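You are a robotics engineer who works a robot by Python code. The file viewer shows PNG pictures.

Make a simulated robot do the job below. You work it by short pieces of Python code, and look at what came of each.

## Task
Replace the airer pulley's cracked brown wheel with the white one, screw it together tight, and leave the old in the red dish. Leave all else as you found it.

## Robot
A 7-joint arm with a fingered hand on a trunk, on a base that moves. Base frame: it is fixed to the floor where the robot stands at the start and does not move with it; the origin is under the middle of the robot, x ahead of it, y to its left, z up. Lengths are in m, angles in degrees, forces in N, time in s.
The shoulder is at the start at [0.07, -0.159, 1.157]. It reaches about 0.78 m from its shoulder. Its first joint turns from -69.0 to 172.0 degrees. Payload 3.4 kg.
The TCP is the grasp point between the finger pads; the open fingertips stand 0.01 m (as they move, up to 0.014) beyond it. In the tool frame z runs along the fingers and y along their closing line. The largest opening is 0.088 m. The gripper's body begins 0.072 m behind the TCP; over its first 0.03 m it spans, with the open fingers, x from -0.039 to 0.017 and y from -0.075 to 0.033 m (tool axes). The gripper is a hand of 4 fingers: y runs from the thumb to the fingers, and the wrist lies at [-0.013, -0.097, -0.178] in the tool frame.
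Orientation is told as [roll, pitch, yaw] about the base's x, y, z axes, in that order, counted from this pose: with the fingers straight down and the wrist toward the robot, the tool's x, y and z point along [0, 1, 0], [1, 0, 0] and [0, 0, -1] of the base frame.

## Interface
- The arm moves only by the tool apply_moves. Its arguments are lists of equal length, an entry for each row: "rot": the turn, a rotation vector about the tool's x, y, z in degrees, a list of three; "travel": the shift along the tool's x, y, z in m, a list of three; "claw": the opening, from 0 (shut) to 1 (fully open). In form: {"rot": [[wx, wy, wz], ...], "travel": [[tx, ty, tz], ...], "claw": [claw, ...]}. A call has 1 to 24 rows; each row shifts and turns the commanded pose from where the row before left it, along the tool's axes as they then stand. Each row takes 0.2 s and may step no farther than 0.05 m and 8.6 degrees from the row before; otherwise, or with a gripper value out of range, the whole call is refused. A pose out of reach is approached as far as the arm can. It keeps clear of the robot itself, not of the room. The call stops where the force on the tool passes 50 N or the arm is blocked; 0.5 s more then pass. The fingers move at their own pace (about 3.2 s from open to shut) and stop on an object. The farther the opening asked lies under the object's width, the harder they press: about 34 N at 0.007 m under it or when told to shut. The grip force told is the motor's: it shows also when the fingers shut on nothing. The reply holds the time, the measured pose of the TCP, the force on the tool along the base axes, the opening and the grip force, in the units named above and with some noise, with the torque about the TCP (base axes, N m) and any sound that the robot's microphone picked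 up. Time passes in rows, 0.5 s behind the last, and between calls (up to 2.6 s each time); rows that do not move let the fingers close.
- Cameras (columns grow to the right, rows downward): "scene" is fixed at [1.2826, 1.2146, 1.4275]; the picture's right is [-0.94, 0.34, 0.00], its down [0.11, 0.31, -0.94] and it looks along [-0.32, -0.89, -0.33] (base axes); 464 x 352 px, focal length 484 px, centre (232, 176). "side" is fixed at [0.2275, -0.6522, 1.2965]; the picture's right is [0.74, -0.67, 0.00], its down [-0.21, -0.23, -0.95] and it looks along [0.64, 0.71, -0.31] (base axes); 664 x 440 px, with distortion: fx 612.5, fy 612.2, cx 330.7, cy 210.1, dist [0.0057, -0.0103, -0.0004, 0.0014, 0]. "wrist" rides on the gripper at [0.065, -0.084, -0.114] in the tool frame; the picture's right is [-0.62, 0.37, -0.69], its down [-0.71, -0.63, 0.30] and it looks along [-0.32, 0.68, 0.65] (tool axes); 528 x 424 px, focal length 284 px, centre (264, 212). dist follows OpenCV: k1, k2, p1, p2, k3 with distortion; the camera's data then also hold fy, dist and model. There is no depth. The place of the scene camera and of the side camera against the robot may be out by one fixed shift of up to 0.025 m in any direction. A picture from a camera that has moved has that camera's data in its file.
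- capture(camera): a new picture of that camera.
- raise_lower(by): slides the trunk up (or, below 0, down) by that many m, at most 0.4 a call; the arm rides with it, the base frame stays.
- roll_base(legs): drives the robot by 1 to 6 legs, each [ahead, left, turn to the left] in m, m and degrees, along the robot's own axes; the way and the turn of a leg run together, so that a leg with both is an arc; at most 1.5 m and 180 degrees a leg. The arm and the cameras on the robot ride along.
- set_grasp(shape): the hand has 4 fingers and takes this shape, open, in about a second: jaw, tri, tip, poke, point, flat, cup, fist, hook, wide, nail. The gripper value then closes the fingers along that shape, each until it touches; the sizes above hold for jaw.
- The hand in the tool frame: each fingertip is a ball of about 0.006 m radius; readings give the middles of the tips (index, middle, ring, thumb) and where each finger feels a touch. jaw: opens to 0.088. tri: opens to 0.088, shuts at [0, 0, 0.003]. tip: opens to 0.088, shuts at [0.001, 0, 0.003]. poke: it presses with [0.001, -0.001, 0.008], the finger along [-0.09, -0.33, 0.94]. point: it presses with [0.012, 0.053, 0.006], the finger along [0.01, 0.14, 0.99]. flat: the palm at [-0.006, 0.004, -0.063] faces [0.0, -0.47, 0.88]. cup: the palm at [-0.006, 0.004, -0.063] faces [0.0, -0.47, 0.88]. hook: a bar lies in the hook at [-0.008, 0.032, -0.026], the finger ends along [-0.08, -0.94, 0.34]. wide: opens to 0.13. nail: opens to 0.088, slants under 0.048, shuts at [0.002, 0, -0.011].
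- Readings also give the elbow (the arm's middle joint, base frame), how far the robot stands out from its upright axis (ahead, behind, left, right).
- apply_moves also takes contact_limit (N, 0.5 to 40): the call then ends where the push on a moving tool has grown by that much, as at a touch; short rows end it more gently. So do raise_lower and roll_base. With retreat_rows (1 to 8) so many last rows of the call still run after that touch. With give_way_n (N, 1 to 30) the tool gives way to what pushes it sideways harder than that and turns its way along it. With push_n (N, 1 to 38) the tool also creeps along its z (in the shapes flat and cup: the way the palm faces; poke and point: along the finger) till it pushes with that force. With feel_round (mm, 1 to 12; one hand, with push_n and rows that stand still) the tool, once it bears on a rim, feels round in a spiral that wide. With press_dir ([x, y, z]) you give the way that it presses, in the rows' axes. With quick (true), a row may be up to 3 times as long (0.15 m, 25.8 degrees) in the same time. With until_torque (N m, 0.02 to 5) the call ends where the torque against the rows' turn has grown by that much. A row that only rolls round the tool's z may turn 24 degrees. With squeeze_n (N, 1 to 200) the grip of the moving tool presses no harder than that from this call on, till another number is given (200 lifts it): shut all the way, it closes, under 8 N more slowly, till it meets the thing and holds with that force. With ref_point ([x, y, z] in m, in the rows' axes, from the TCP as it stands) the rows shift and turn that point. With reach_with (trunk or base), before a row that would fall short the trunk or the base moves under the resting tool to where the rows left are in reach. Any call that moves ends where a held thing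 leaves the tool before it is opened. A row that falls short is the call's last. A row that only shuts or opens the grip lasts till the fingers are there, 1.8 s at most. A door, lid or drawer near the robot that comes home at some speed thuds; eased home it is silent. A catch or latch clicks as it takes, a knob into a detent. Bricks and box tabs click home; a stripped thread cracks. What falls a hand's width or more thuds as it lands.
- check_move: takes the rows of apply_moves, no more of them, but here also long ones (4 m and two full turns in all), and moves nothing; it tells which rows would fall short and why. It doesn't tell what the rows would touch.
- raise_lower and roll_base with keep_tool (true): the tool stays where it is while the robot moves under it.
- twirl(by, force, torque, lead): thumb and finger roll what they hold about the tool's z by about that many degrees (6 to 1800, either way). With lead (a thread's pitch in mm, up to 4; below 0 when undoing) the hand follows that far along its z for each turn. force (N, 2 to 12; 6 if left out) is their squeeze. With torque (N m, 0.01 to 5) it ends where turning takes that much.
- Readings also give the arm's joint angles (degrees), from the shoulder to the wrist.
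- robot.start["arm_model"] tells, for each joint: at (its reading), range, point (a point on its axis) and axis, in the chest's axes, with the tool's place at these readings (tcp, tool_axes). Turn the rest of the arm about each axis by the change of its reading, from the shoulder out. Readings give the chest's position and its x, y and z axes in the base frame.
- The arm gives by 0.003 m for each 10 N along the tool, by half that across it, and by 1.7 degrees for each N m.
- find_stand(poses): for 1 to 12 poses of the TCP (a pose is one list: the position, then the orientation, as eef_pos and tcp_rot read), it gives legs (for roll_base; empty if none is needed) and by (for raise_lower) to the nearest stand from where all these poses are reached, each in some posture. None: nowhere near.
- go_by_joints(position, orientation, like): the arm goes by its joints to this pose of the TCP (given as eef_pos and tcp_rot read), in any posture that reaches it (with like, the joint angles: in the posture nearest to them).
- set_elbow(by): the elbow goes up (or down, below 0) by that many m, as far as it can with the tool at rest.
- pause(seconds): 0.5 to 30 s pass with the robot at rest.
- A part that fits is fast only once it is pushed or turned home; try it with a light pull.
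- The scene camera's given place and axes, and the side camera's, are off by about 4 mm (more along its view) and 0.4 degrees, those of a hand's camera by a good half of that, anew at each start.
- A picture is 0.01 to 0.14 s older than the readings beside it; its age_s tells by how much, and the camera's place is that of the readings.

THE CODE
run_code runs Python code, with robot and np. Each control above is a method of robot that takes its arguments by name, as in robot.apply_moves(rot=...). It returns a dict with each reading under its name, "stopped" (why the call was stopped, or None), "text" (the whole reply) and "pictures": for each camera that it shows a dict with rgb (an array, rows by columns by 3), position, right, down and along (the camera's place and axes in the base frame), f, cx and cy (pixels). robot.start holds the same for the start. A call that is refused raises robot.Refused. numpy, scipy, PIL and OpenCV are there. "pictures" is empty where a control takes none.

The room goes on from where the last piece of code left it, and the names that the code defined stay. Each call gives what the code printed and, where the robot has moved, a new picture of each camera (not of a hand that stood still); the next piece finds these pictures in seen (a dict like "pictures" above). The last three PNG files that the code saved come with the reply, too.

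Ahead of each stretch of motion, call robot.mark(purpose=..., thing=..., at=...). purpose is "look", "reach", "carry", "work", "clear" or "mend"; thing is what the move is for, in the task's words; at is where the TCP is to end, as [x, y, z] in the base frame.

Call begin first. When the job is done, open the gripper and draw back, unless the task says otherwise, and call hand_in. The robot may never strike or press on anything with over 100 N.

Request:
begin()

```text
The code runs in /workdir/runs/start0.
t: 0.0
eef_pos: [0.38, -0.4759, 1.0251]
tcp_rot: [0.0, 0.1, 0.0]
wrist_force: [0.2, -0.4, 0.5]
torque: [0.04, 0.02, 0.04]
finger_gap: 0.0876
gripper_force: 0.1
shape: jaw
fingertips: [[0.0052, 0.0485, 0.0022], [-0.0088, 0.0499, 0.0032], [-0.0219, 0.0497, 0.0003], [-0.0001, -0.0508, 0.0013]]
joint angles: [141.6, 11.9, -64.5, 105.0, -97.9, 59.2, 68.5]
elbow: [0.244, -0.2385, 1.3612]
trunk travel left (down, up): [-0.78, 0.06]
robot x, y, heading: [-0.0029, 0.0007, 0.0]
stands out: [0.442, 0.225, 0.222, 0.538]
chest position: [0.0003, -0.0015, 1.1576]
chest axes: [[1.0, 0.0, -0.0004], [0.0, 1.0, 0.0015], [0.0004, -0.0015, 1.0]]
at 0 s; pictures: scene, wrist, side
```

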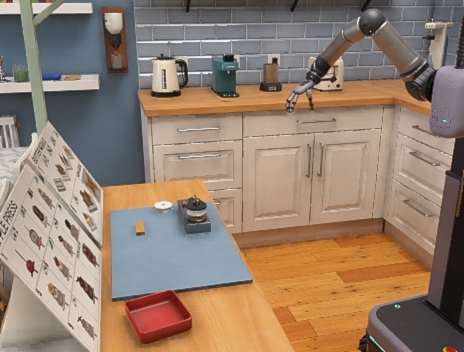

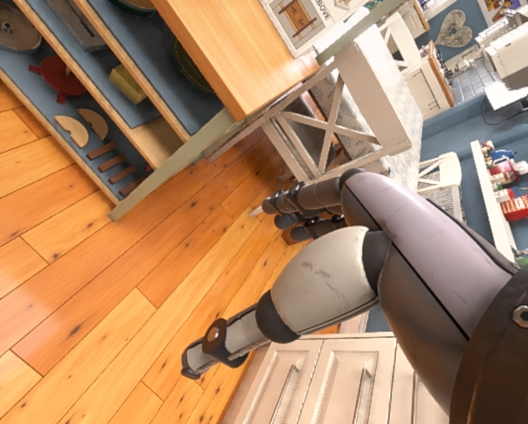

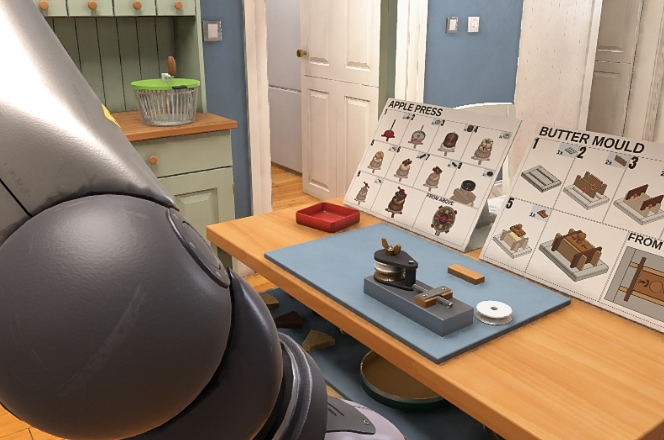

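```python
from PIL import Image
import cv2
print(robot.start.keys())
print(robot.start["arm_model"])
P=robot.start["pictures"]
for k,v in P.items():
    print(k,{a:b for a,b in v.items() if a!='rgb'})
def crop(p,box,s,name):
    im=Image.fromarray(np.asarray(p['rgb'] if isinstance(p,dict) else p).astype(np.uint8)).crop(box)
    im=im.resize((im.width*s,im.height*s),Image.BICUBIC); im.save(name)
crop(P['side'],(350,220,530,350),6,'a.png')
crop(P['scene'],(125,180,235,250),9,'b.png')
crop(P['side'],(330,80,664,340),3,'c.png')
```

```text
dict_keys(['stopped', 'text', 't', 'eef_pos', 'tcp_rot', 'wrist_force', 'torque', 'finger_gap', 'gripper_force', 'shape', 'fingertips', 'joint angles', 'elbow', 'trunk travel left (down, up)', 'robot x, y, heading', 'stands out', 'chest position', 'chest axes', 'pictures', 'arm_model'])
{'at': [141.63, 11.93, -64.54, 105.02, -97.91, 59.21, 68.47], 'range': [[-66.0, 170.0], [-23.0, 147.0], [-147.0, 147.0], [2.0, 144.0], [-164.0, 164.0], [-115.0, 115.0], [-172.0, 172.0]], 'point': [[0.0696, -0.0903, 0.0004], [0.0696, -0.157, 0.0005], [0.1205, -0.1742, 0.065], [0.2457, -0.2397, 0.2035], [0.2694, -0.3268, 0.1658], [0.2806, -0.4859, 0.0472], [0.3137, -0.486, 0.0033]], 'axis': [[0.0, -1.0, 0.0015], [0.7842, -0.001, -0.6205], [0.6071, -0.2055, 0.7676], [0.7632, 0.4199, -0.4912], [0.0564, -0.8006, -0.5966], [0.7426, -0.3657, 0.561], [0.6022, -0.0019, -0.7984]], 'slides': [False, False, False, False, False, False, False], 'tcp': [0.3776, -0.4738, -0.1306], 'tool_axes': [[0.0, 1.0, -0.0024], [1.0, 0.0, 0.0005], [0.0005, -0.0024, -1.0]]}
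scene {'position': array([1.2826, 1.2146, 1.4275]), 'right': array([-0.9402,  0.3405,  0.    ]), 'down': array([ 0.1134,  0.3131, -0.9429]), 'along': array([-0.3211, -0.8866, -0.333 ]), 'f': 483.6, 'cx': 232.0, 'cy': 176.0, 'age_s': 0.095}
wrist {'position': array([ 0.2936, -0.4109,  1.1368]), 'right': array([ 0.368 , -0.6209,  0.6921]), 'down': array([-0.631 , -0.7136, -0.3046]), 'along': array([ 0.683 , -0.3246, -0.6543]), 'f': 284.3, 'cx': 264.0, 'cy': 212.0, 'age_s': 0.085}
side {'position': array([ 0.2275, -0.6522,  1.2965]), 'right': array([ 0.7428, -0.6695,  0.    ]), 'down': array([-0.2077, -0.2305, -0.9506]), 'along': array([ 0.6365,  0.7061, -0.3103]), 'f': 612.5, 'cx': 330.7, 'cy': 210.1, 'fy': 612.2, 'dist': array([ 0.0057, -0.0103, -0.0004,  0.0014,  0.    ]), 'model': 'radial', 'age_s': 0.097}
at 0 s; pictures: a.png, b.png, c.png
```

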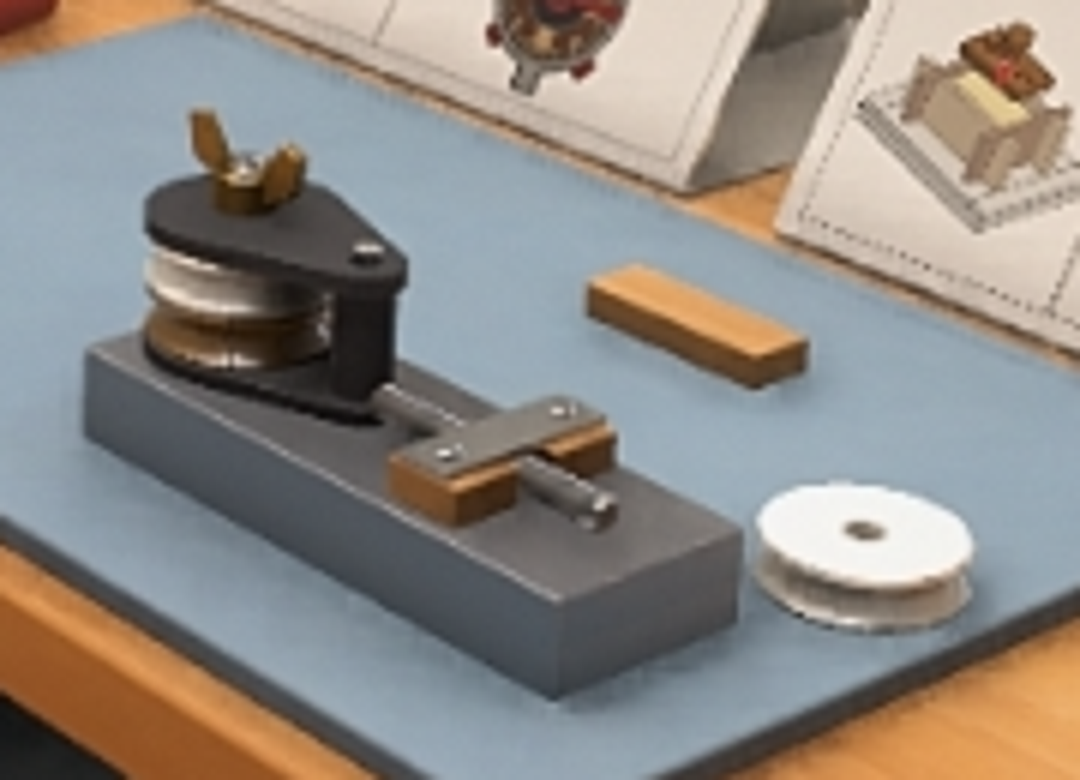

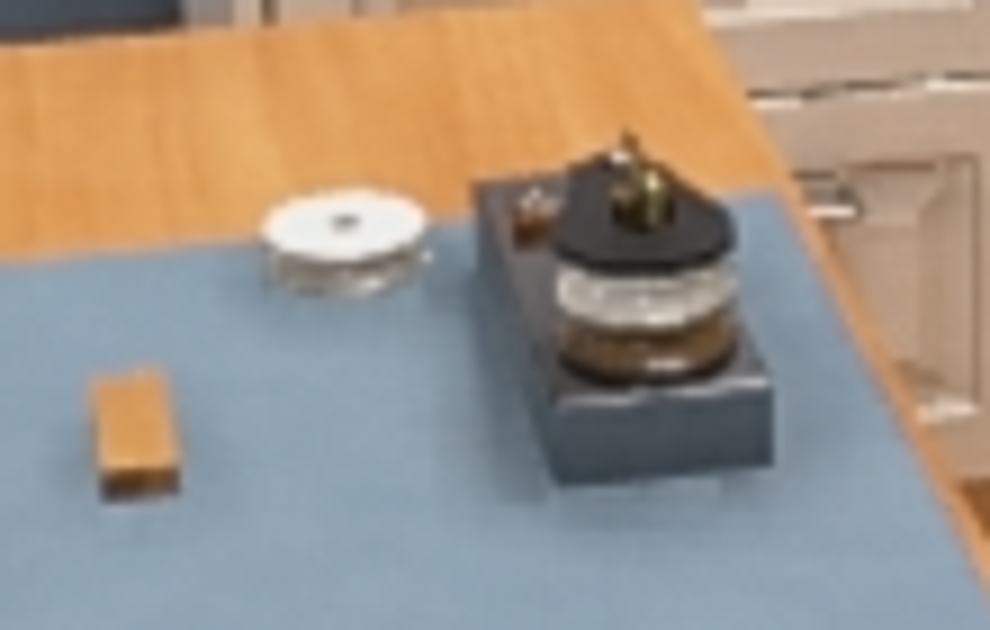

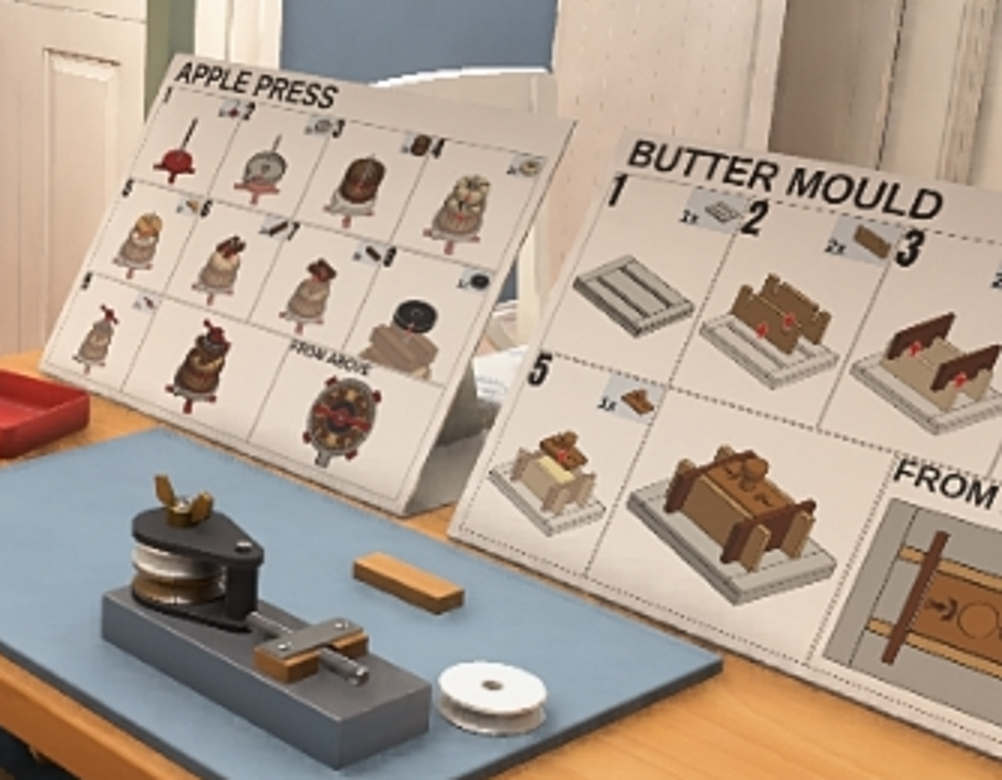

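```python
def avg(cam,n=8):
    ps=[robot.capture(camera=cam)['pictures'][cam] for i in range(n)]
    p=dict(ps[-1]); p['rgb']=np.mean([np.asarray(q['rgb'],float) for q in ps],0)
    for k in ['position','right','down','along']:
        p[k]=np.mean([q[k] for q in ps],0)
    return p
S0=avg('side',12); C0=avg('scene',12)
def crop(p,box,s,name,grid=0,gam=1.0,pts=None):
    a=np.asarray(p['rgb'] if isinstance(p,dict) else p).astype(np.float32)
    a=a[box[1]:box[3],box[0]:box[2]]
    a=cv2.resize(a,None,fx=s,fy=s,interpolation=cv2.INTER_CUBIC)
    a=(255*(np.clip(a,0,255)/255)**gam).astype(np.uint8).copy()
    if grid:
        for x in range((box[0]//grid+1)*grid,box[2],grid):
            X=int((x-box[0])*s); cv2.line(a,(X,0),(X,8),(255,255,0),1); cv2.putText(a,str(x),(X-12,20),0,0.4,(255,255,0),1)
            for y in range((box[1]//grid+1)*grid,box[3],grid):
                cv2.circle(a,(X,int((y-box[1])*s)),1,(255,255,0),-1)
        for y in range((box[1]//grid+1)*grid,box[3],grid):
            Y=int((y-box[1])*s); cv2.line(a,(0,Y),(8,Y),(255,255,0),1); cv2.putText(a,str(y),(10,Y+4),0,0.4,(255,255,0),1)
    if pts is not None:
        for u,v in pts:
            if np.isfinite(u) and abs(u)<5000 and abs(v)<5000: cv2.circle(a,(int(round((u-box[0])*s)),int(round((v-box[1])*s))),1,(255,0,255),-1)
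    Image.fromarray(a).save(name)
crop(S0,(355,230,435,305),14,'a.png',10,0.7)
crop(C0,(170,188,220,240),18,'b.png',10,0.7)
crop(S0,(400,255,520,345),10,'c.png',10,0.8)
```

```text
at 0 s; pictures: a.png, b.png, c.png
```

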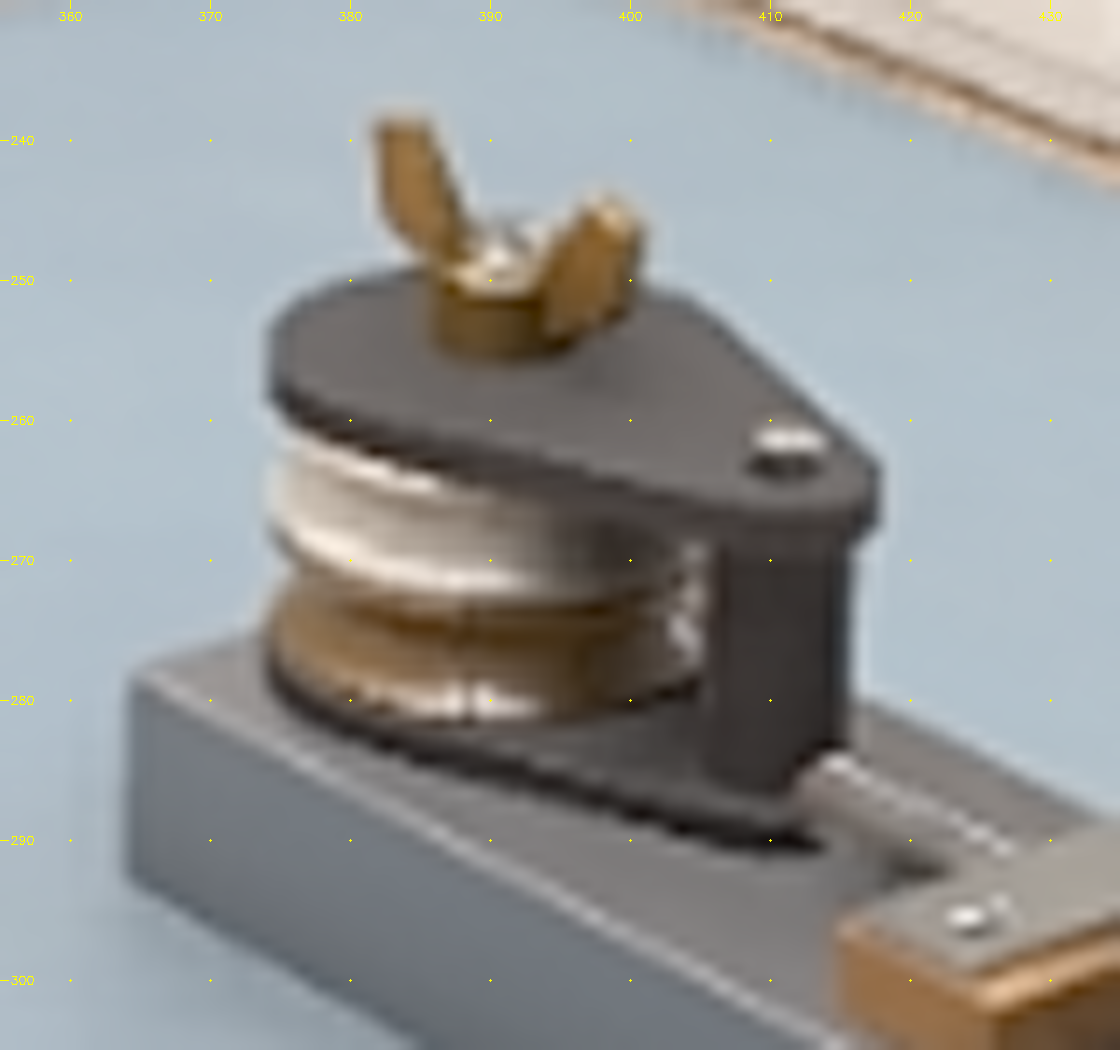

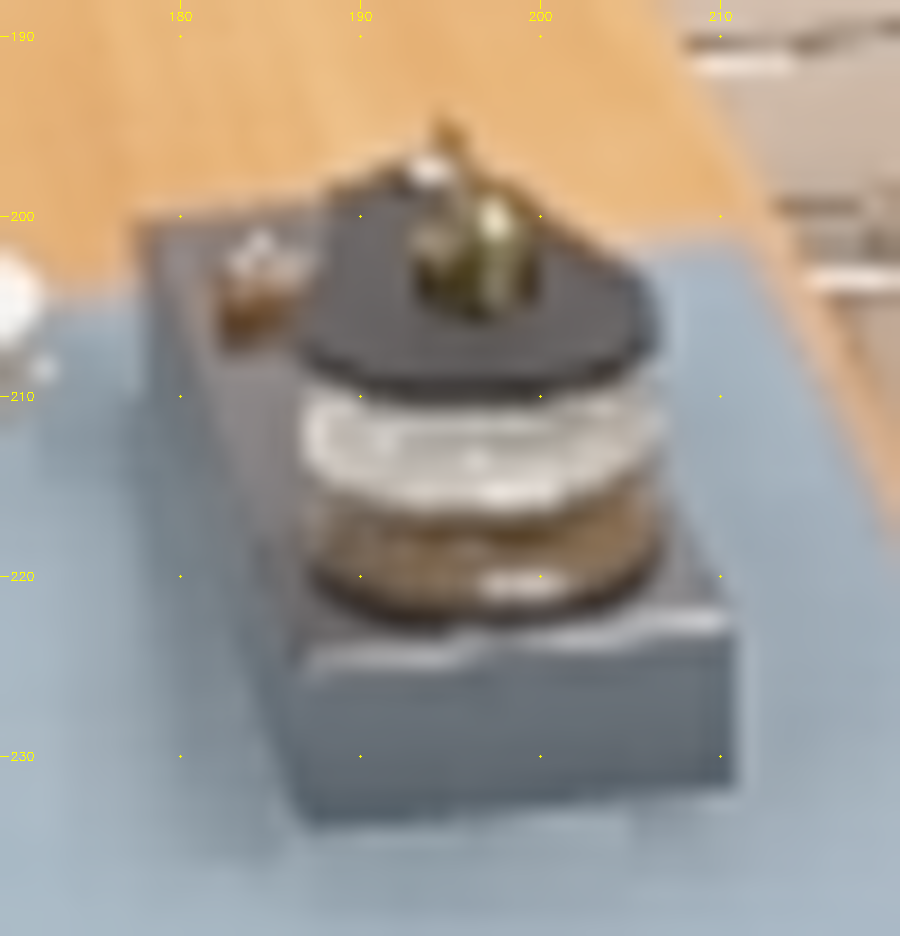

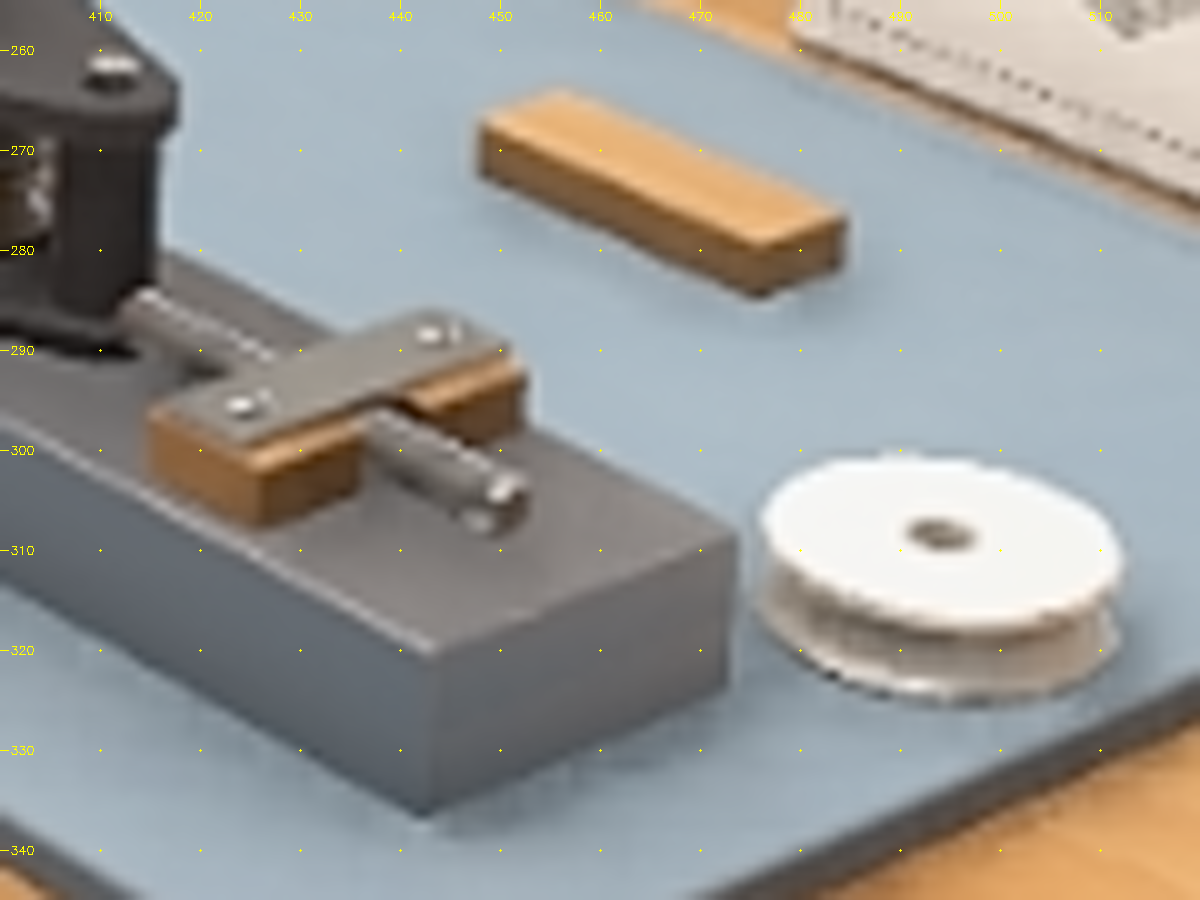

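```python
crop(C0,(100,175,270,352),7,'a.png',10,0.9)
crop(S0,(250,190,590,380),4,'b.png',20,0.9)
crop(C0,(128,195,180,242),20,'c.png',10,1)
```

```text
at 0 s; pictures: a.png, b.png, c.png
```

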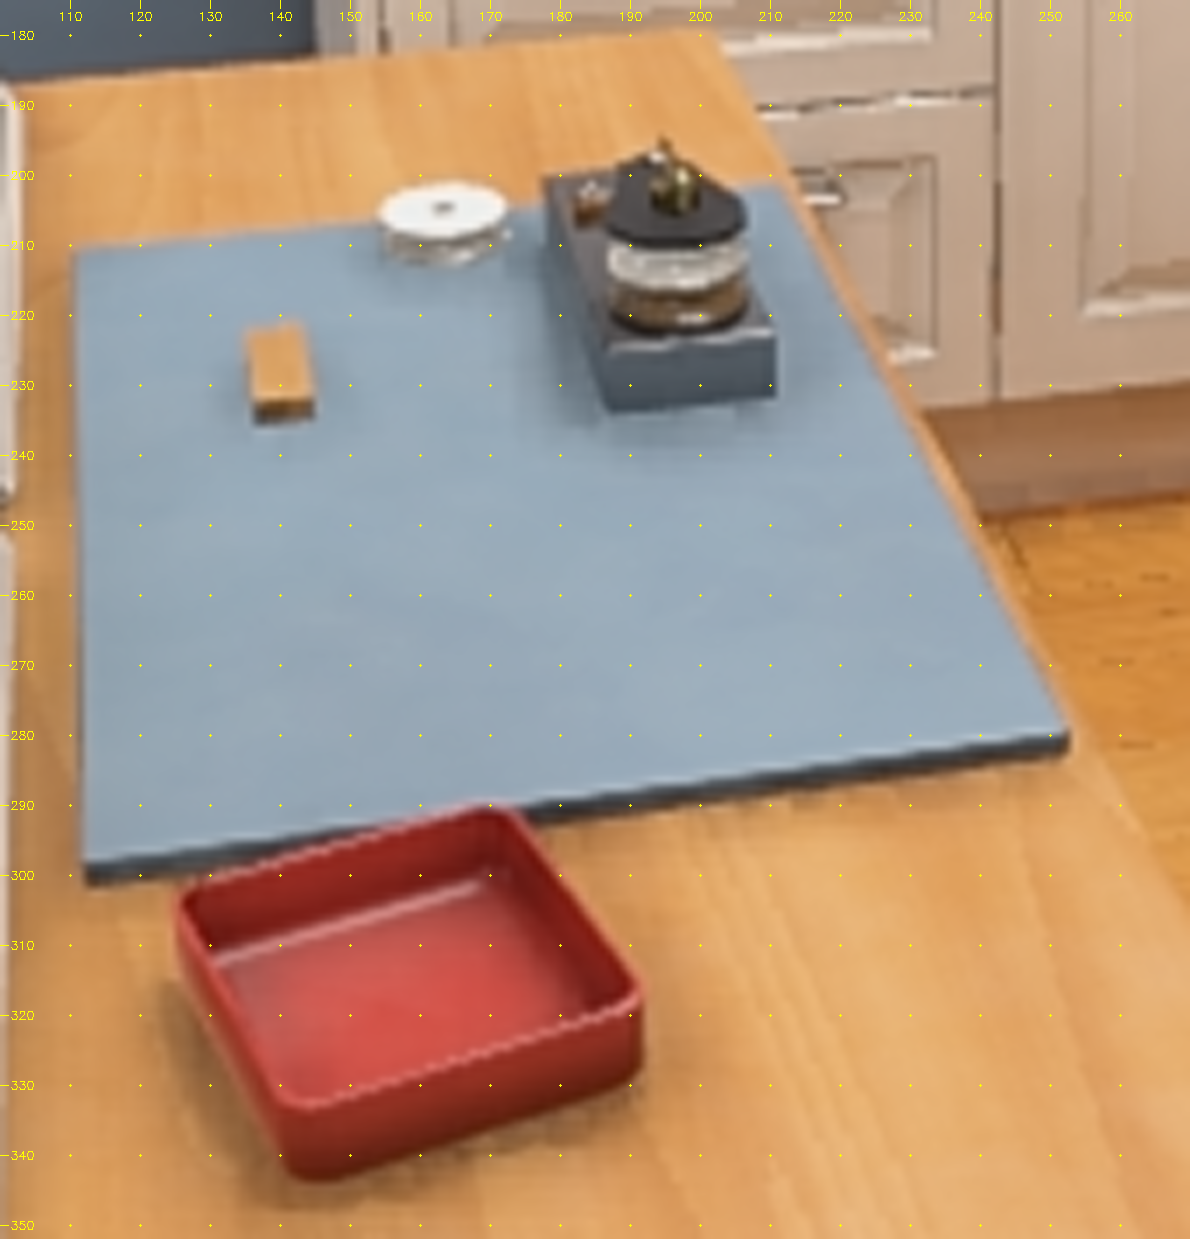

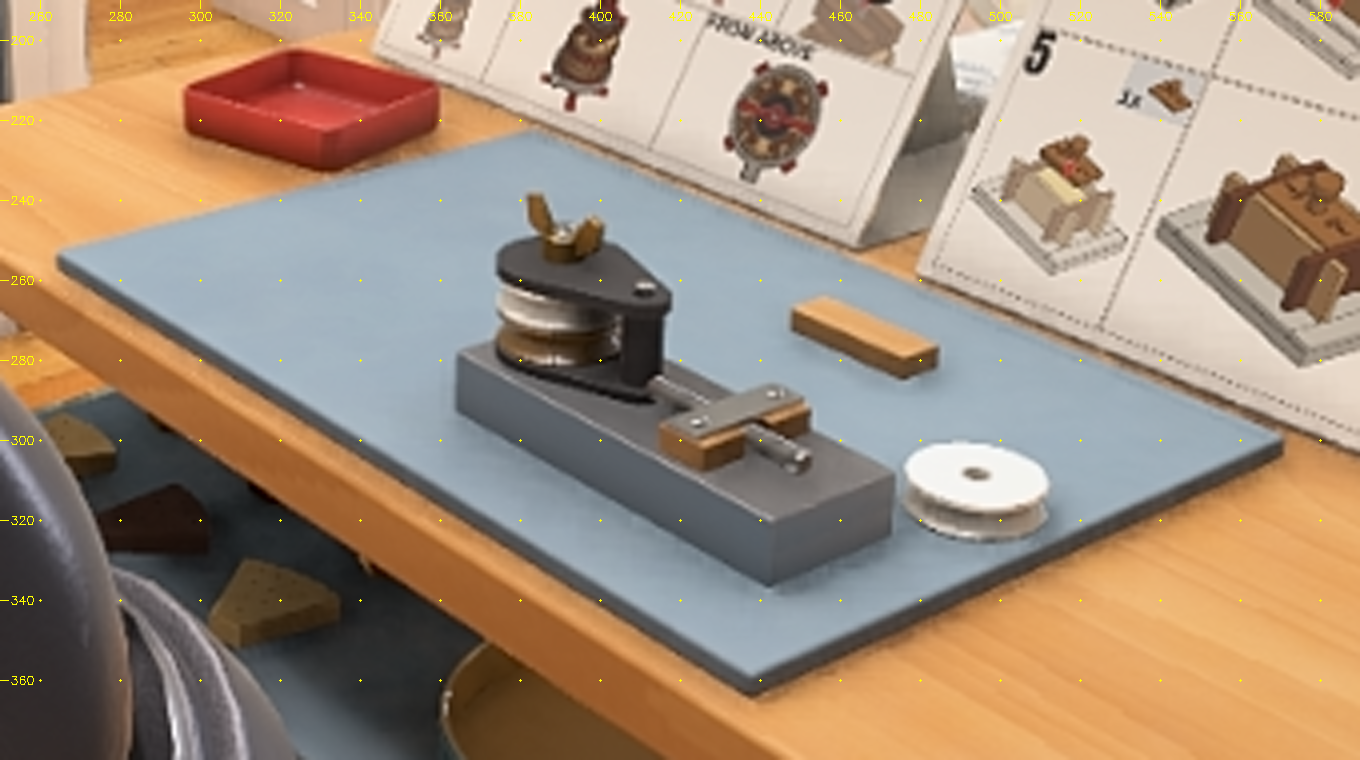

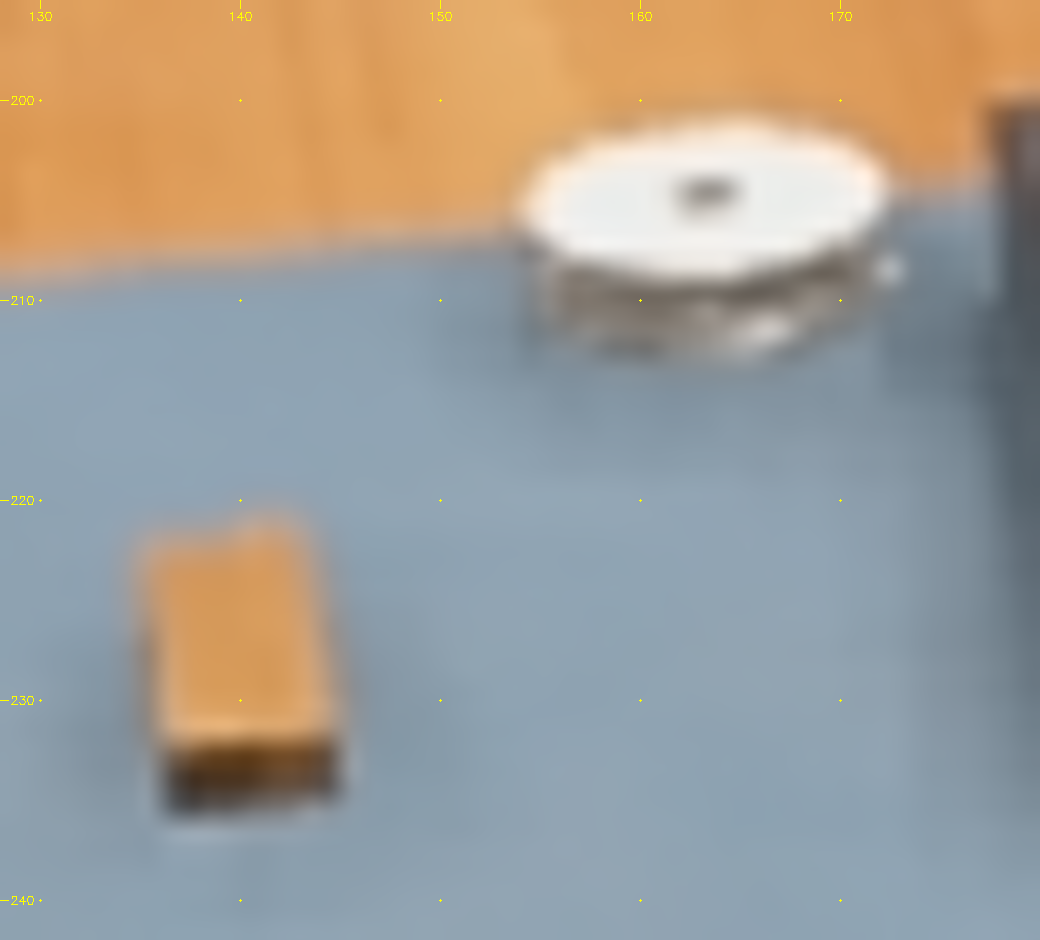

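```python
np.set_printoptions(precision=4,suppress=True,linewidth=150)
def ray(p,uv):
    x=(uv[0]-p['cx'])/p['f']; y=(uv[1]-p['cy'])/p.get('fy',p['f'])
    if 'dist' in p:
        K=np.array([[p['f'],0,p['cx']],[0,p['fy'],p['cy']],[0,0,1]])
        x,y=cv2.undistortPoints(np.array([[uv]],float),K,np.array(p['dist']))[0,0]
    d=x*np.array(p['right'])+y*np.array(p['down'])+np.array(p['along'])
    return np.array(p['position']),d/np.linalg.norm(d)
def proj(p,X):
    X=np.atleast_2d(X)-p['position']
    c=X@np.array([p['right'],p['down'],p['along']]).T
    if 'dist' in p:
        K=np.array([[p['f'],0,p['cx']],[0,p['fy'],p['cy']],[0,0,1]])
        return cv2.projectPoints(c,np.zeros(3),np.zeros(3),K,np.array(p['dist']))[0][:,0]
    return c[:,:2]/c[:,2:]*p['f']+[p['cx'],p['cy']]
def tri(*obs):
    A=np.zeros((3,3));b=np.zeros(3)
    rs=[ray(p,uv) for p,uv in obs]
    for o,d in rs:
        M=np.eye(3)-np.outer(d,d);A+=M;b+=M@o
    X=np.linalg.solve(A,b)
    return X,[round(float(np.linalg.norm(np.cross(X-o,d))),4) for o,d in rs]
def onz(p,uv,z):
    o,d=ray(p,uv); return o+d*(z-o[2])/d[2]
M={'wheelhole':((494.1,308.5),(163.4,204.6)),
'pin':((411.3,261.3),(193.8,197.3)),
'nutbase':((391,253.6),(196.5,204.3)),
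'wingfar(+y)':((383.8,238.8),(197.4,199.8)),
'wingnear(-y)':((398.5,244.6),(194.8,195)),
'blk+y-x top':((364.3,278.3),(210.8,222)),
'blk+y-x bot':((364.3,292.7),(210.8,231.7)),
'blk-y+x top':((473.7,308.5),(177.5,200.3)),
'mat+y-x':((264.3,253.5),(252.6,279.4)),
'mat+y+x':((382.5,222),(112,298.2)),
'mat-y+x':((570.7,299.7),(110.5,211.3)),
'mat-y-x':((437.7,360),(211.3,201.3)),
'bat+y-x':((447.8,267.3),(144.9,231.7)),
'bat+y+x':((456,263.8),(136,232.5)),
'bat-y+x':((484.8,276.5),(134.8,221.8)),
'bat-y-x':((476,279.8),(143.2,220.8)),
'dish-y-x':((332,223),(172,290)),
'dish+y-x':((296,212.3),(192,317.5)),
'dish+y+x':((324,202),(142,333.5)),
'dish-y+x':((360,212.3),(125,302.5)),
}
T0={}
for k,(a,b) in M.items():
    T0[k],e=tri((S0,a),(C0,b)); print(k,T0[k],e)
```

```text
wheelhole [ 1.0105 -0.1707  0.8417] [0.0022, 0.0022]
pin [ 0.9451 -0.0498  0.9034] [0.003, 0.003]
nutbase [ 0.9506 -0.0006  0.9012] [0.0023, 0.0023]
wingfar(+y) [0.9527 0.0186 0.9223] [0.002, 0.002]
wingnear(-y) [ 0.9499 -0.0175  0.9228] [0.002, 0.002]
blk+y-x top [0.9189 0.0305 0.8547] [0.002, 0.002]
blk+y-x bot [0.9204 0.0322 0.826 ] [0.0026, 0.0026]
blk-y+x top [ 0.9671 -0.1618  0.8533] [0.002, 0.002]
mat+y-x [0.9032 0.303  0.8233] [0.002, 0.002]
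mat+y+x [1.2213 0.2716 0.825 ] [0.0017, 0.0017]
mat-y+x [ 1.1683 -0.2198  0.8226] [0.0024, 0.0024]
mat-y-x [ 0.8486 -0.1875  0.823 ] [0.0019, 0.0019]
bat+y-x [ 1.098  -0.0113  0.8361] [0.0027, 0.0027]
bat+y+x [ 1.1221 -0.0124  0.8369] [0.0023, 0.0023]
bat-y+x [ 1.1137 -0.0829  0.837 ] [0.0019, 0.0019]
bat-y-x [ 1.0897 -0.081   0.8373] [0.0019, 0.0019]
dish-y-x [1.0964 0.3101 0.8417] [0.0021, 0.0021]
dish+y-x [1.0824 0.4217 0.8428] [0.0025, 0.0025]
dish+y+x [1.1845 0.4375 0.843 ] [0.0025, 0.0025]
dish-y+x [1.199  0.3234 0.8415] [0.0011, 0.0011]
at 0 s; pictures: none, as the robot has not moved
```

```python
from scipy.spatial.transform import Rotation as Rot
crop(C0,(270,0,464,352),3,'a.png',20)
W0=avg('wrist',4)
crop(W0,(160,140,400,400),4,'b.png',20)
crop(C0,(275,55,340,125),14,'c.png',10)
def ony(p,uv,y):
    o,d=ray(p,uv); return o+d*(y-o[1])/d[1]
print(ony(C0,(369,310),-0.2),ony(C0,(430,293),-0.22))
for uv in [(202,180),(270,306),(293,351)]: print('edge',onz(C0,uv,0.817))
poses=[[0.95,0,0.91,0,0,y] for y in (-60,-30,0,45,90,120)]+[[1.01,-0.17,0.835,0,0,0],[1.105,-0.03,0.84,0,0,-6],[1.14,0.37,0.83,0,0,30],[1.14,0.37,0.92,0,0,30]]
print(robot.find_stand(poses=poses))
poses=[[0.95,0,0.91,0,0,y] for y in (-6,45,90,135,174)]+[[1.01,-0.17,0.835,0,0,0],[1.105,-0.03,0.84,0,0,-6],[1.14,0.37,0.83,0,0,30],[1.14,0.37,0.92,0,0,30]]
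print(robot.find_stand(poses=poses))
```

```text
[ 0.1643 -0.2     0.2323] [-0.1673 -0.22    0.2286]
edge [ 0.8136 -0.4068  0.817 ]
edge [0.9032 0.4071 0.817 ]
edge [0.9216 0.5533 0.817 ]
{'stopped': None, 'text': 'legs: [[0.525, 0.3, 0.0], [0.0, 0.0, 15.0]]\nby: -0.1', 'legs': [[0.525, 0.3, 0.0], [0.0, 0.0, 15.0]], 'by': -0.1, 'pictures': {}}
{'stopped': None, 'text': 'legs: [[0.6, 0.3, 0.0]]\nby: 0.0', 'legs': [[0.6, 0.3, 0.0]], 'by': 0.0, 'pictures': {}}
at 0 s; pictures: scene, wrist, side, a.png, b.png, c.png
```

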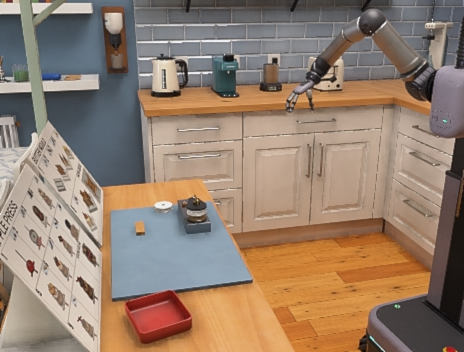

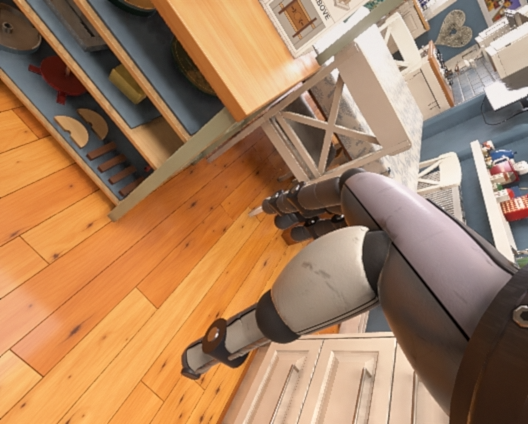

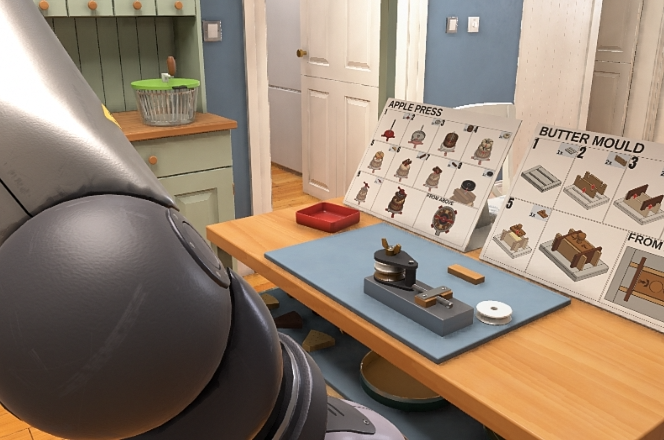

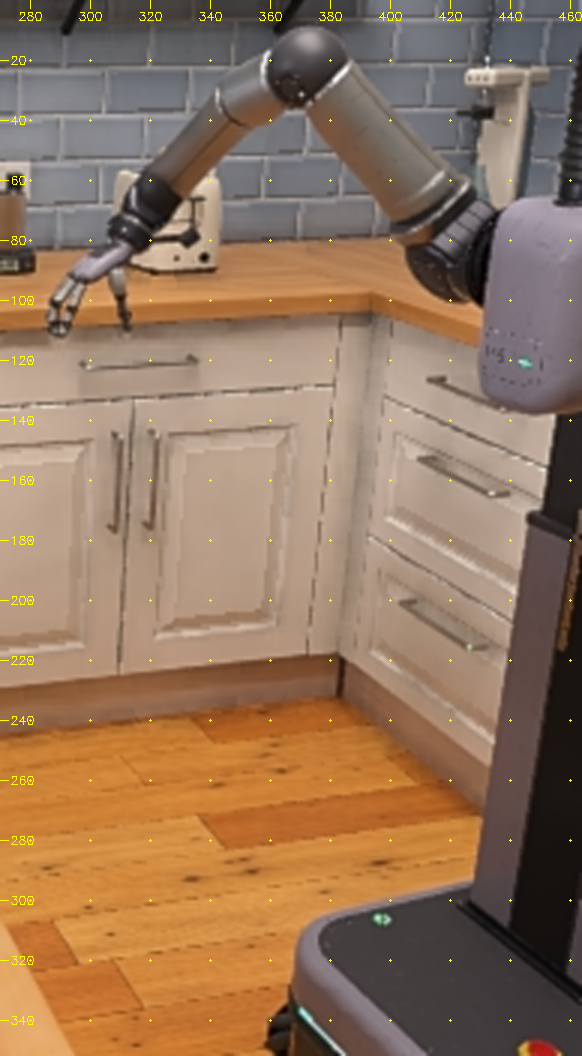

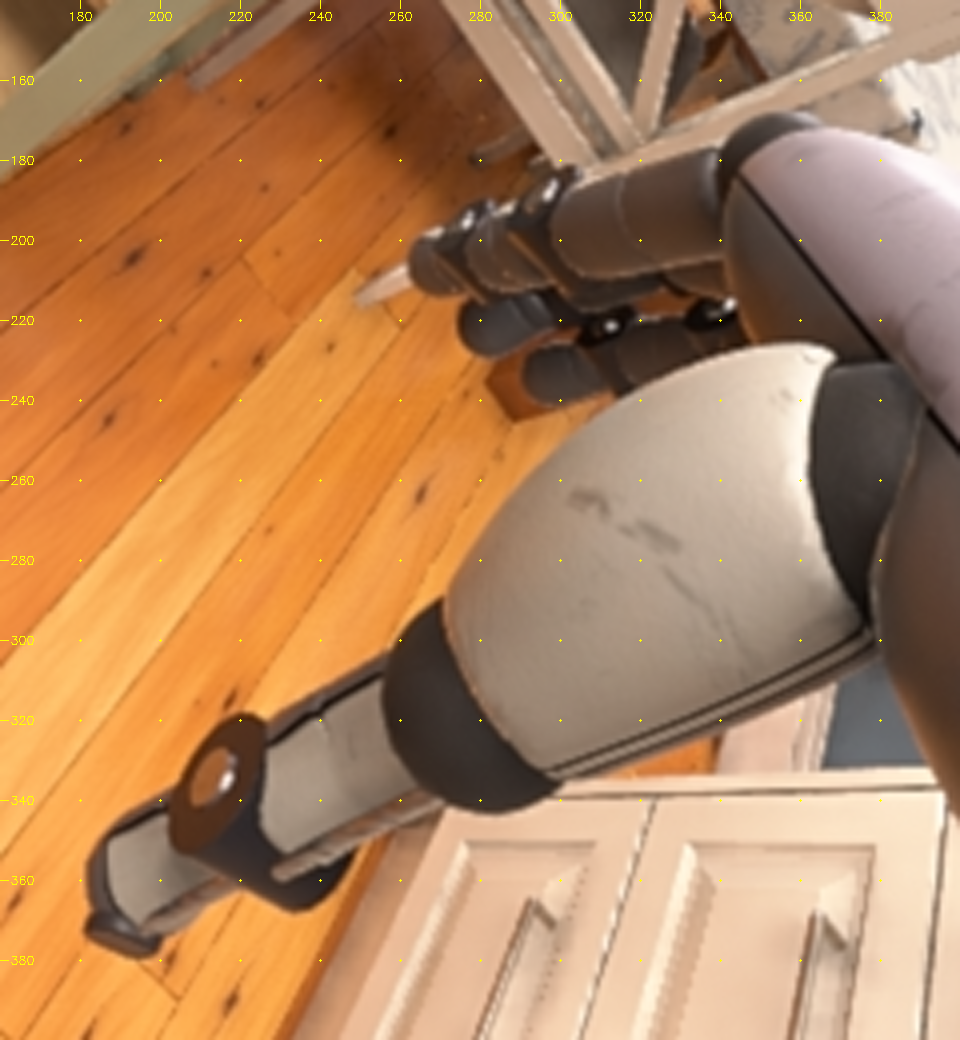

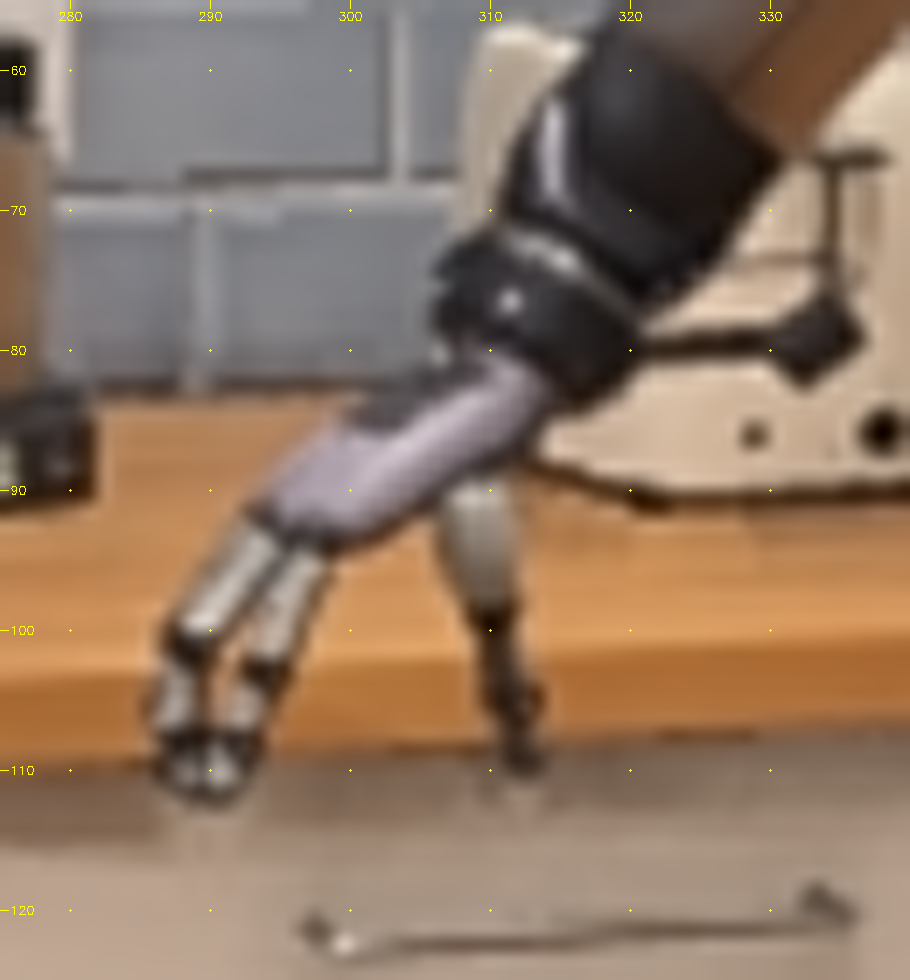

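```python
from scipy.optimize import least_squares
AM=robot.start['arm_model']
q0=np.array(AM['at']); RNG=np.array(AM['range']); PT=np.array(AM['point']); AX=np.array(AM['axis']); AX/=np.linalg.norm(AX,axis=1)[:,None]
R0=np.array([[0,1,0],[1,0,0],[0,0,-1.]]).T
def Rof(rpy): return Rot.from_euler('xyz',rpy,degrees=True).as_matrix()@R0
def fk(q):
    R=np.eye(3);t=np.zeros(3);pts=[]
    for i in range(7):
        pts.append(R@PT[i]+t)
        Ri=Rot.from_rotvec(AX[i]*np.radians(q[i]-q0[i])).as_matrix()
        t=t+R@(PT[i]-Ri@PT[i]);R=R@Ri
    return R@np.array(AM['tcp'])+t,R@np.array(AM['tool_axes']).T,np.array(pts)
def ik(p,R,qi,w=0.002):
    mid=RNG.mean(1);half=(RNG[:,1]-RNG[:,0])/2
    def f(q):
        a,B,_=fk(q)
        return np.r_[(a-p)*10,Rot.from_matrix(B@R.T).as_rotvec()*2,w*np.radians(q-qi)*3,w*((q-mid)/half)**5*3]
    s=least_squares(f,np.clip(qi,RNG[:,0]+.1,RNG[:,1]-.1),bounds=(RNG[:,0],RNG[:,1]),max_nfev=40)
    return s.x,np.linalg.norm(s.fun[:6])
for ch in [(0.55,0.25,1.157),(0.57,0.30,1.157),(0.55,0.25,1.10)]:
    ch=np.array(ch);q=q0.copy();print('chest',ch)
    for p,y in [((0.95,0,1.0),-5)]+[((0.95,0,0.91),y) for y in (-35,-5,40,85,130,175,200,130,85,40,0)]+[((1.01,-0.17,0.835),0),((1.105,-0.03,0.84),-6),((1.14,0.37,0.9),30),((1.14,0.37,0.83),30)]:
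        q,e=ik(np.array(p)-ch,Rof([0,0,y]),q); print(p,y,np.round(q),round(e,3),fk(q)[2][3]+ch)
```

```text
chest [0.55  0.25  1.157]
(0.95, 0, 1.0) -5 [159. -14. -30. 139. -69.  32.  64.] 0.0 [0.743  0.1478 1.4041]
(0.95, 0, 0.91) -35 [140. -19. -19. 138. -10.  25.  50.] 0.0 [0.8115 0.1778 1.3447]
(0.95, 0, 0.91) -5 [141.  -4. -24. 137. -37.  38.  32.] 0.0 [0.8145 0.0995 1.3601]
(0.95, 0, 0.91) 40 [136.   2. -34. 124. -85.  55.  29.] 0.0 [0.8319 0.0689 1.3403]
(0.95, 0, 0.91) 85 [ 128.    2.  -35.  106. -115.   71.   18.] 0.0 [0.8546 0.067  1.3097]
(0.95, 0, 0.91) 130 [ 121.   -3.  -33.   92. -136.   81.   -1.] 0.0 [0.8709 0.0925 1.2835]
(0.95, 0, 0.91) 175 [ 120.  -13.  -31.   91. -154.   78.  -28.] 0.0 [0.8699 0.1442 1.275 ]
(0.95, 0, 0.91) 200 [ 123.  -20.  -28.   96. -163.   69.  -42.] 0.0 [0.8583 0.1749 1.2815]
(0.95, 0, 0.91) 130 [ 121.   -3.  -33.   92. -136.   81.   -1.] 0.0 [0.8713 0.0938 1.2827]
(0.95, 0, 0.91) 85 [ 128.    2.  -35.  106. -114.   71.   18.] 0.0 [0.8551 0.0682 1.3091]
(0.95, 0, 0.91) 40 [135.   1. -34. 124. -84.  55.  29.] 0.0 [0.8326 0.0703 1.3396]
(0.95, 0, 0.91) 0 [140.  -5. -27. 136. -44.  41.  35.] 0.0 [0.8197 0.1058 1.3546]
(1.01, -0.17, 0.835) 0 [116.  19. -37.  95. -68.  44.  51.] 0.0 [ 0.8627 -0.015   1.2487]
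(1.105, -0.03, 0.84) -6 [117.   1. -22.  94. -52.  24.  57.] 0.0 [0.8815 0.0787 1.2589]
(1.14, 0.37, 0.9) 30 [115. -12.  28.  71. -55. -14.  37.] 0.0 [0.8753 0.1642 1.2504]
(1.14, 0.37, 0.83) 30 [104. -14.  24.  64. -70. -11.  49.] 0.0 [0.8861 0.173  1.1982]
chest [0.57  0.3   1.157]
(0.95, 0, 1.0) -5 [153. -12. -43. 138. -75.  42.  62.] 0.0 [0.7849 0.1818 1.395 ]
(0.95, 0, 0.91) -35 [136. -14. -30. 139. -24.  33.  54.] 0.0 [0.8481 0.199  1.3377]
(0.95, 0, 0.91) -5 [137.  -2. -37. 136. -50.  46.  38.] 0.0 [0.8483 0.1362 1.3458]
(0.95, 0, 0.91) 40 [131.   4. -44. 121. -88.  64.  28.] 0.0 [0.8634 0.1029 1.323 ]
(0.95, 0, 0.91) 85 [ 124.    5.  -43.  103. -115.   78.   13.] 0.0 [0.8813 0.0984 1.2941]
(0.95, 0, 0.91) 130 [ 118.   -0.  -41.   91. -136.   84.   -9.] 0.0 [0.8966 0.1268 1.2704]
(0.95, 0, 0.91) 175 [ 117.  -12.  -40.   93. -151.   77.  -38.] 0.0 [0.8966 0.1843 1.2637]
(0.95, 0, 0.91) 200 [ 120.  -19.  -37.   99. -159.   66.  -52.] 0.0 [0.8857 0.217  1.2717]
(0.95, 0, 0.91) 130 [ 118.   -1.  -42.   91. -135.   85.  -10.] 0.0 [0.8975 0.1289 1.2687]
(0.95, 0, 0.91) 85 [ 123.    5.  -44.  103. -115.   78.   13.] 0.0 [0.8827 0.1007 1.2924]
(0.95, 0, 0.91) 40 [131.   4. -44. 121. -88.  64.  28.] 0.0 [0.8638 0.1035 1.3225]
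(0.95, 0, 0.91) 0 [136.  -1. -38. 135. -55.  49.  37.] 0.0 [0.8508 0.133  1.3429]
(1.01, -0.17, 0.835) 0 [111.  23. -43.  89. -72.  51.  56.] 0.0 [0.8805 0.0157 1.227 ]
(1.105, -0.03, 0.84) -6 [115.   3. -29.  94. -57.  31.  61.] 0.0 [0.903  0.1127 1.251 ]
(1.14, 0.37, 0.9) 30 [123.  -9.  22.  85. -64.  -5.  47.] 0.0 [0.8855 0.1969 1.2828]
(1.14, 0.37, 0.83) 30 [ 105.    1.   34.   79. -111.  -16.   76.] 0.0 [0.9159 0.1539 1.2084]
chest [0.55 0.25 1.1 ]
(0.95, 0, 1.0) -5 [168. -18. -32. 137. -94.  32.  89.] 0.0 [0.6985 0.1676 1.3599]
(0.95, 0, 0.91) -35 [153. -23. -20. 140. -34.  17.  70.] 0.0 [0.7628 0.1935 1.3206]
(0.95, 0, 0.91) -5 [154.  -8. -27. 139. -54.  31.  48.] 0.0 [0.7654 0.1202 1.3393]
(0.95, 0, 0.91) 40 [147.  -1. -36. 126. -95.  54.  40.] 0.0 [0.793  0.0811 1.3215]
(0.95, 0, 0.91) 85 [ 138.    2.  -36.  107. -122.   73.   25.] 0.0 [0.824  0.0687 1.292 ]
(0.95, 0, 0.91) 130 [ 131.   -3.  -33.   94. -142.   85.    3.] 0.0 [0.8481 0.0915 1.2644]
(0.95, 0, 0.91) 175 [ 129.  -14.  -31.   92. -158.   84.  -27.] 0.0 [0.85   0.1452 1.2529]
(0.95, 0, 0.91) 200 [ 130.  -22.  -30.   98. -164.   75.  -45.] 0.0 [0.8377 0.185  1.2522]
(0.95, 0, 0.91) 130 [ 128.   -6.  -36.   94. -138.   88.    0.] 0.0 [0.8532 0.1051 1.2565]
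(0.95, 0, 0.91) 85 [ 135.   -2.  -39.  107. -118.   77.   23.] 0.0 [0.8335 0.0859 1.2828]
(0.95, 0, 0.91) 40 [144.  -5. -39. 126. -93.  59.  40.] 0.0 [0.8035 0.0986 1.3131]
(0.95, 0, 0.91) 0 [152. -10. -30. 138. -61.  36.  50.] 0.0 [0.7732 0.127  1.3336]
(1.01, -0.17, 0.835) 0 [126.  17. -41. 100. -78.  42.  57.] 0.0 [ 0.8442 -0.0062  1.2374]
(1.105, -0.03, 0.84) -6 [127.   1. -22.  99. -65.  21.  68.] 0.0 [0.8599 0.0795 1.2459]
(1.14, 0.37, 0.9) 30 [121.  -7.  35.  73. -56. -21.  34.] 0.0 [0.8683 0.1434 1.2215]
(1.14, 0.37, 0.83) 30 [112. -10.  31.  70. -67. -16.  44.] 0.0 [0.8818 0.1558 1.1802]
at 0 s; pictures: none, as the robot has not moved
```

```python
robot.mark(purpose="reach",thing="airer pulley",at=[0.91,-0.186,1.025])
r=robot.roll_base(legs=[[0.535,0.29,0]])
print(r['text'])
```

```text
t: 3.8
eef_pos: [0.9094, -0.1889, 1.0245]
tcp_rot: [0.1, 0.2, 0.0]
wrist_force: [0.1, -0.7, -0.7]
torque: [-0.01, -0.02, 0.01]
finger_gap: 0.0877
gripper_force: 0.0
shape: jaw
fingertips: [[0.0052, 0.0485, 0.0022], [-0.0088, 0.0499, 0.0032], [-0.0219, 0.0497, 0.0003], [-0.0001, -0.0508, 0.0013]]
joint angles: [141.6, 11.9, -64.6, 105.1, -98.0, 59.3, 68.5]
elbow: [0.7781, 0.0453, 1.3588]
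trunk travel left (down, up): [-0.78, 0.06]
robot x, y, heading: [0.5295, 0.2868, -0.1]
stands out: [0.442, 0.255, 0.255, 0.538]
chest position: [0.5331, 0.2868, 1.158]
chest axes: [[1.0, -0.0002, -0.0006], [0.0002, 1.0, 0.0013], [0.0006, -0.0013, 1.0]]
at 4 s; pictures: scene, wrist, side
```

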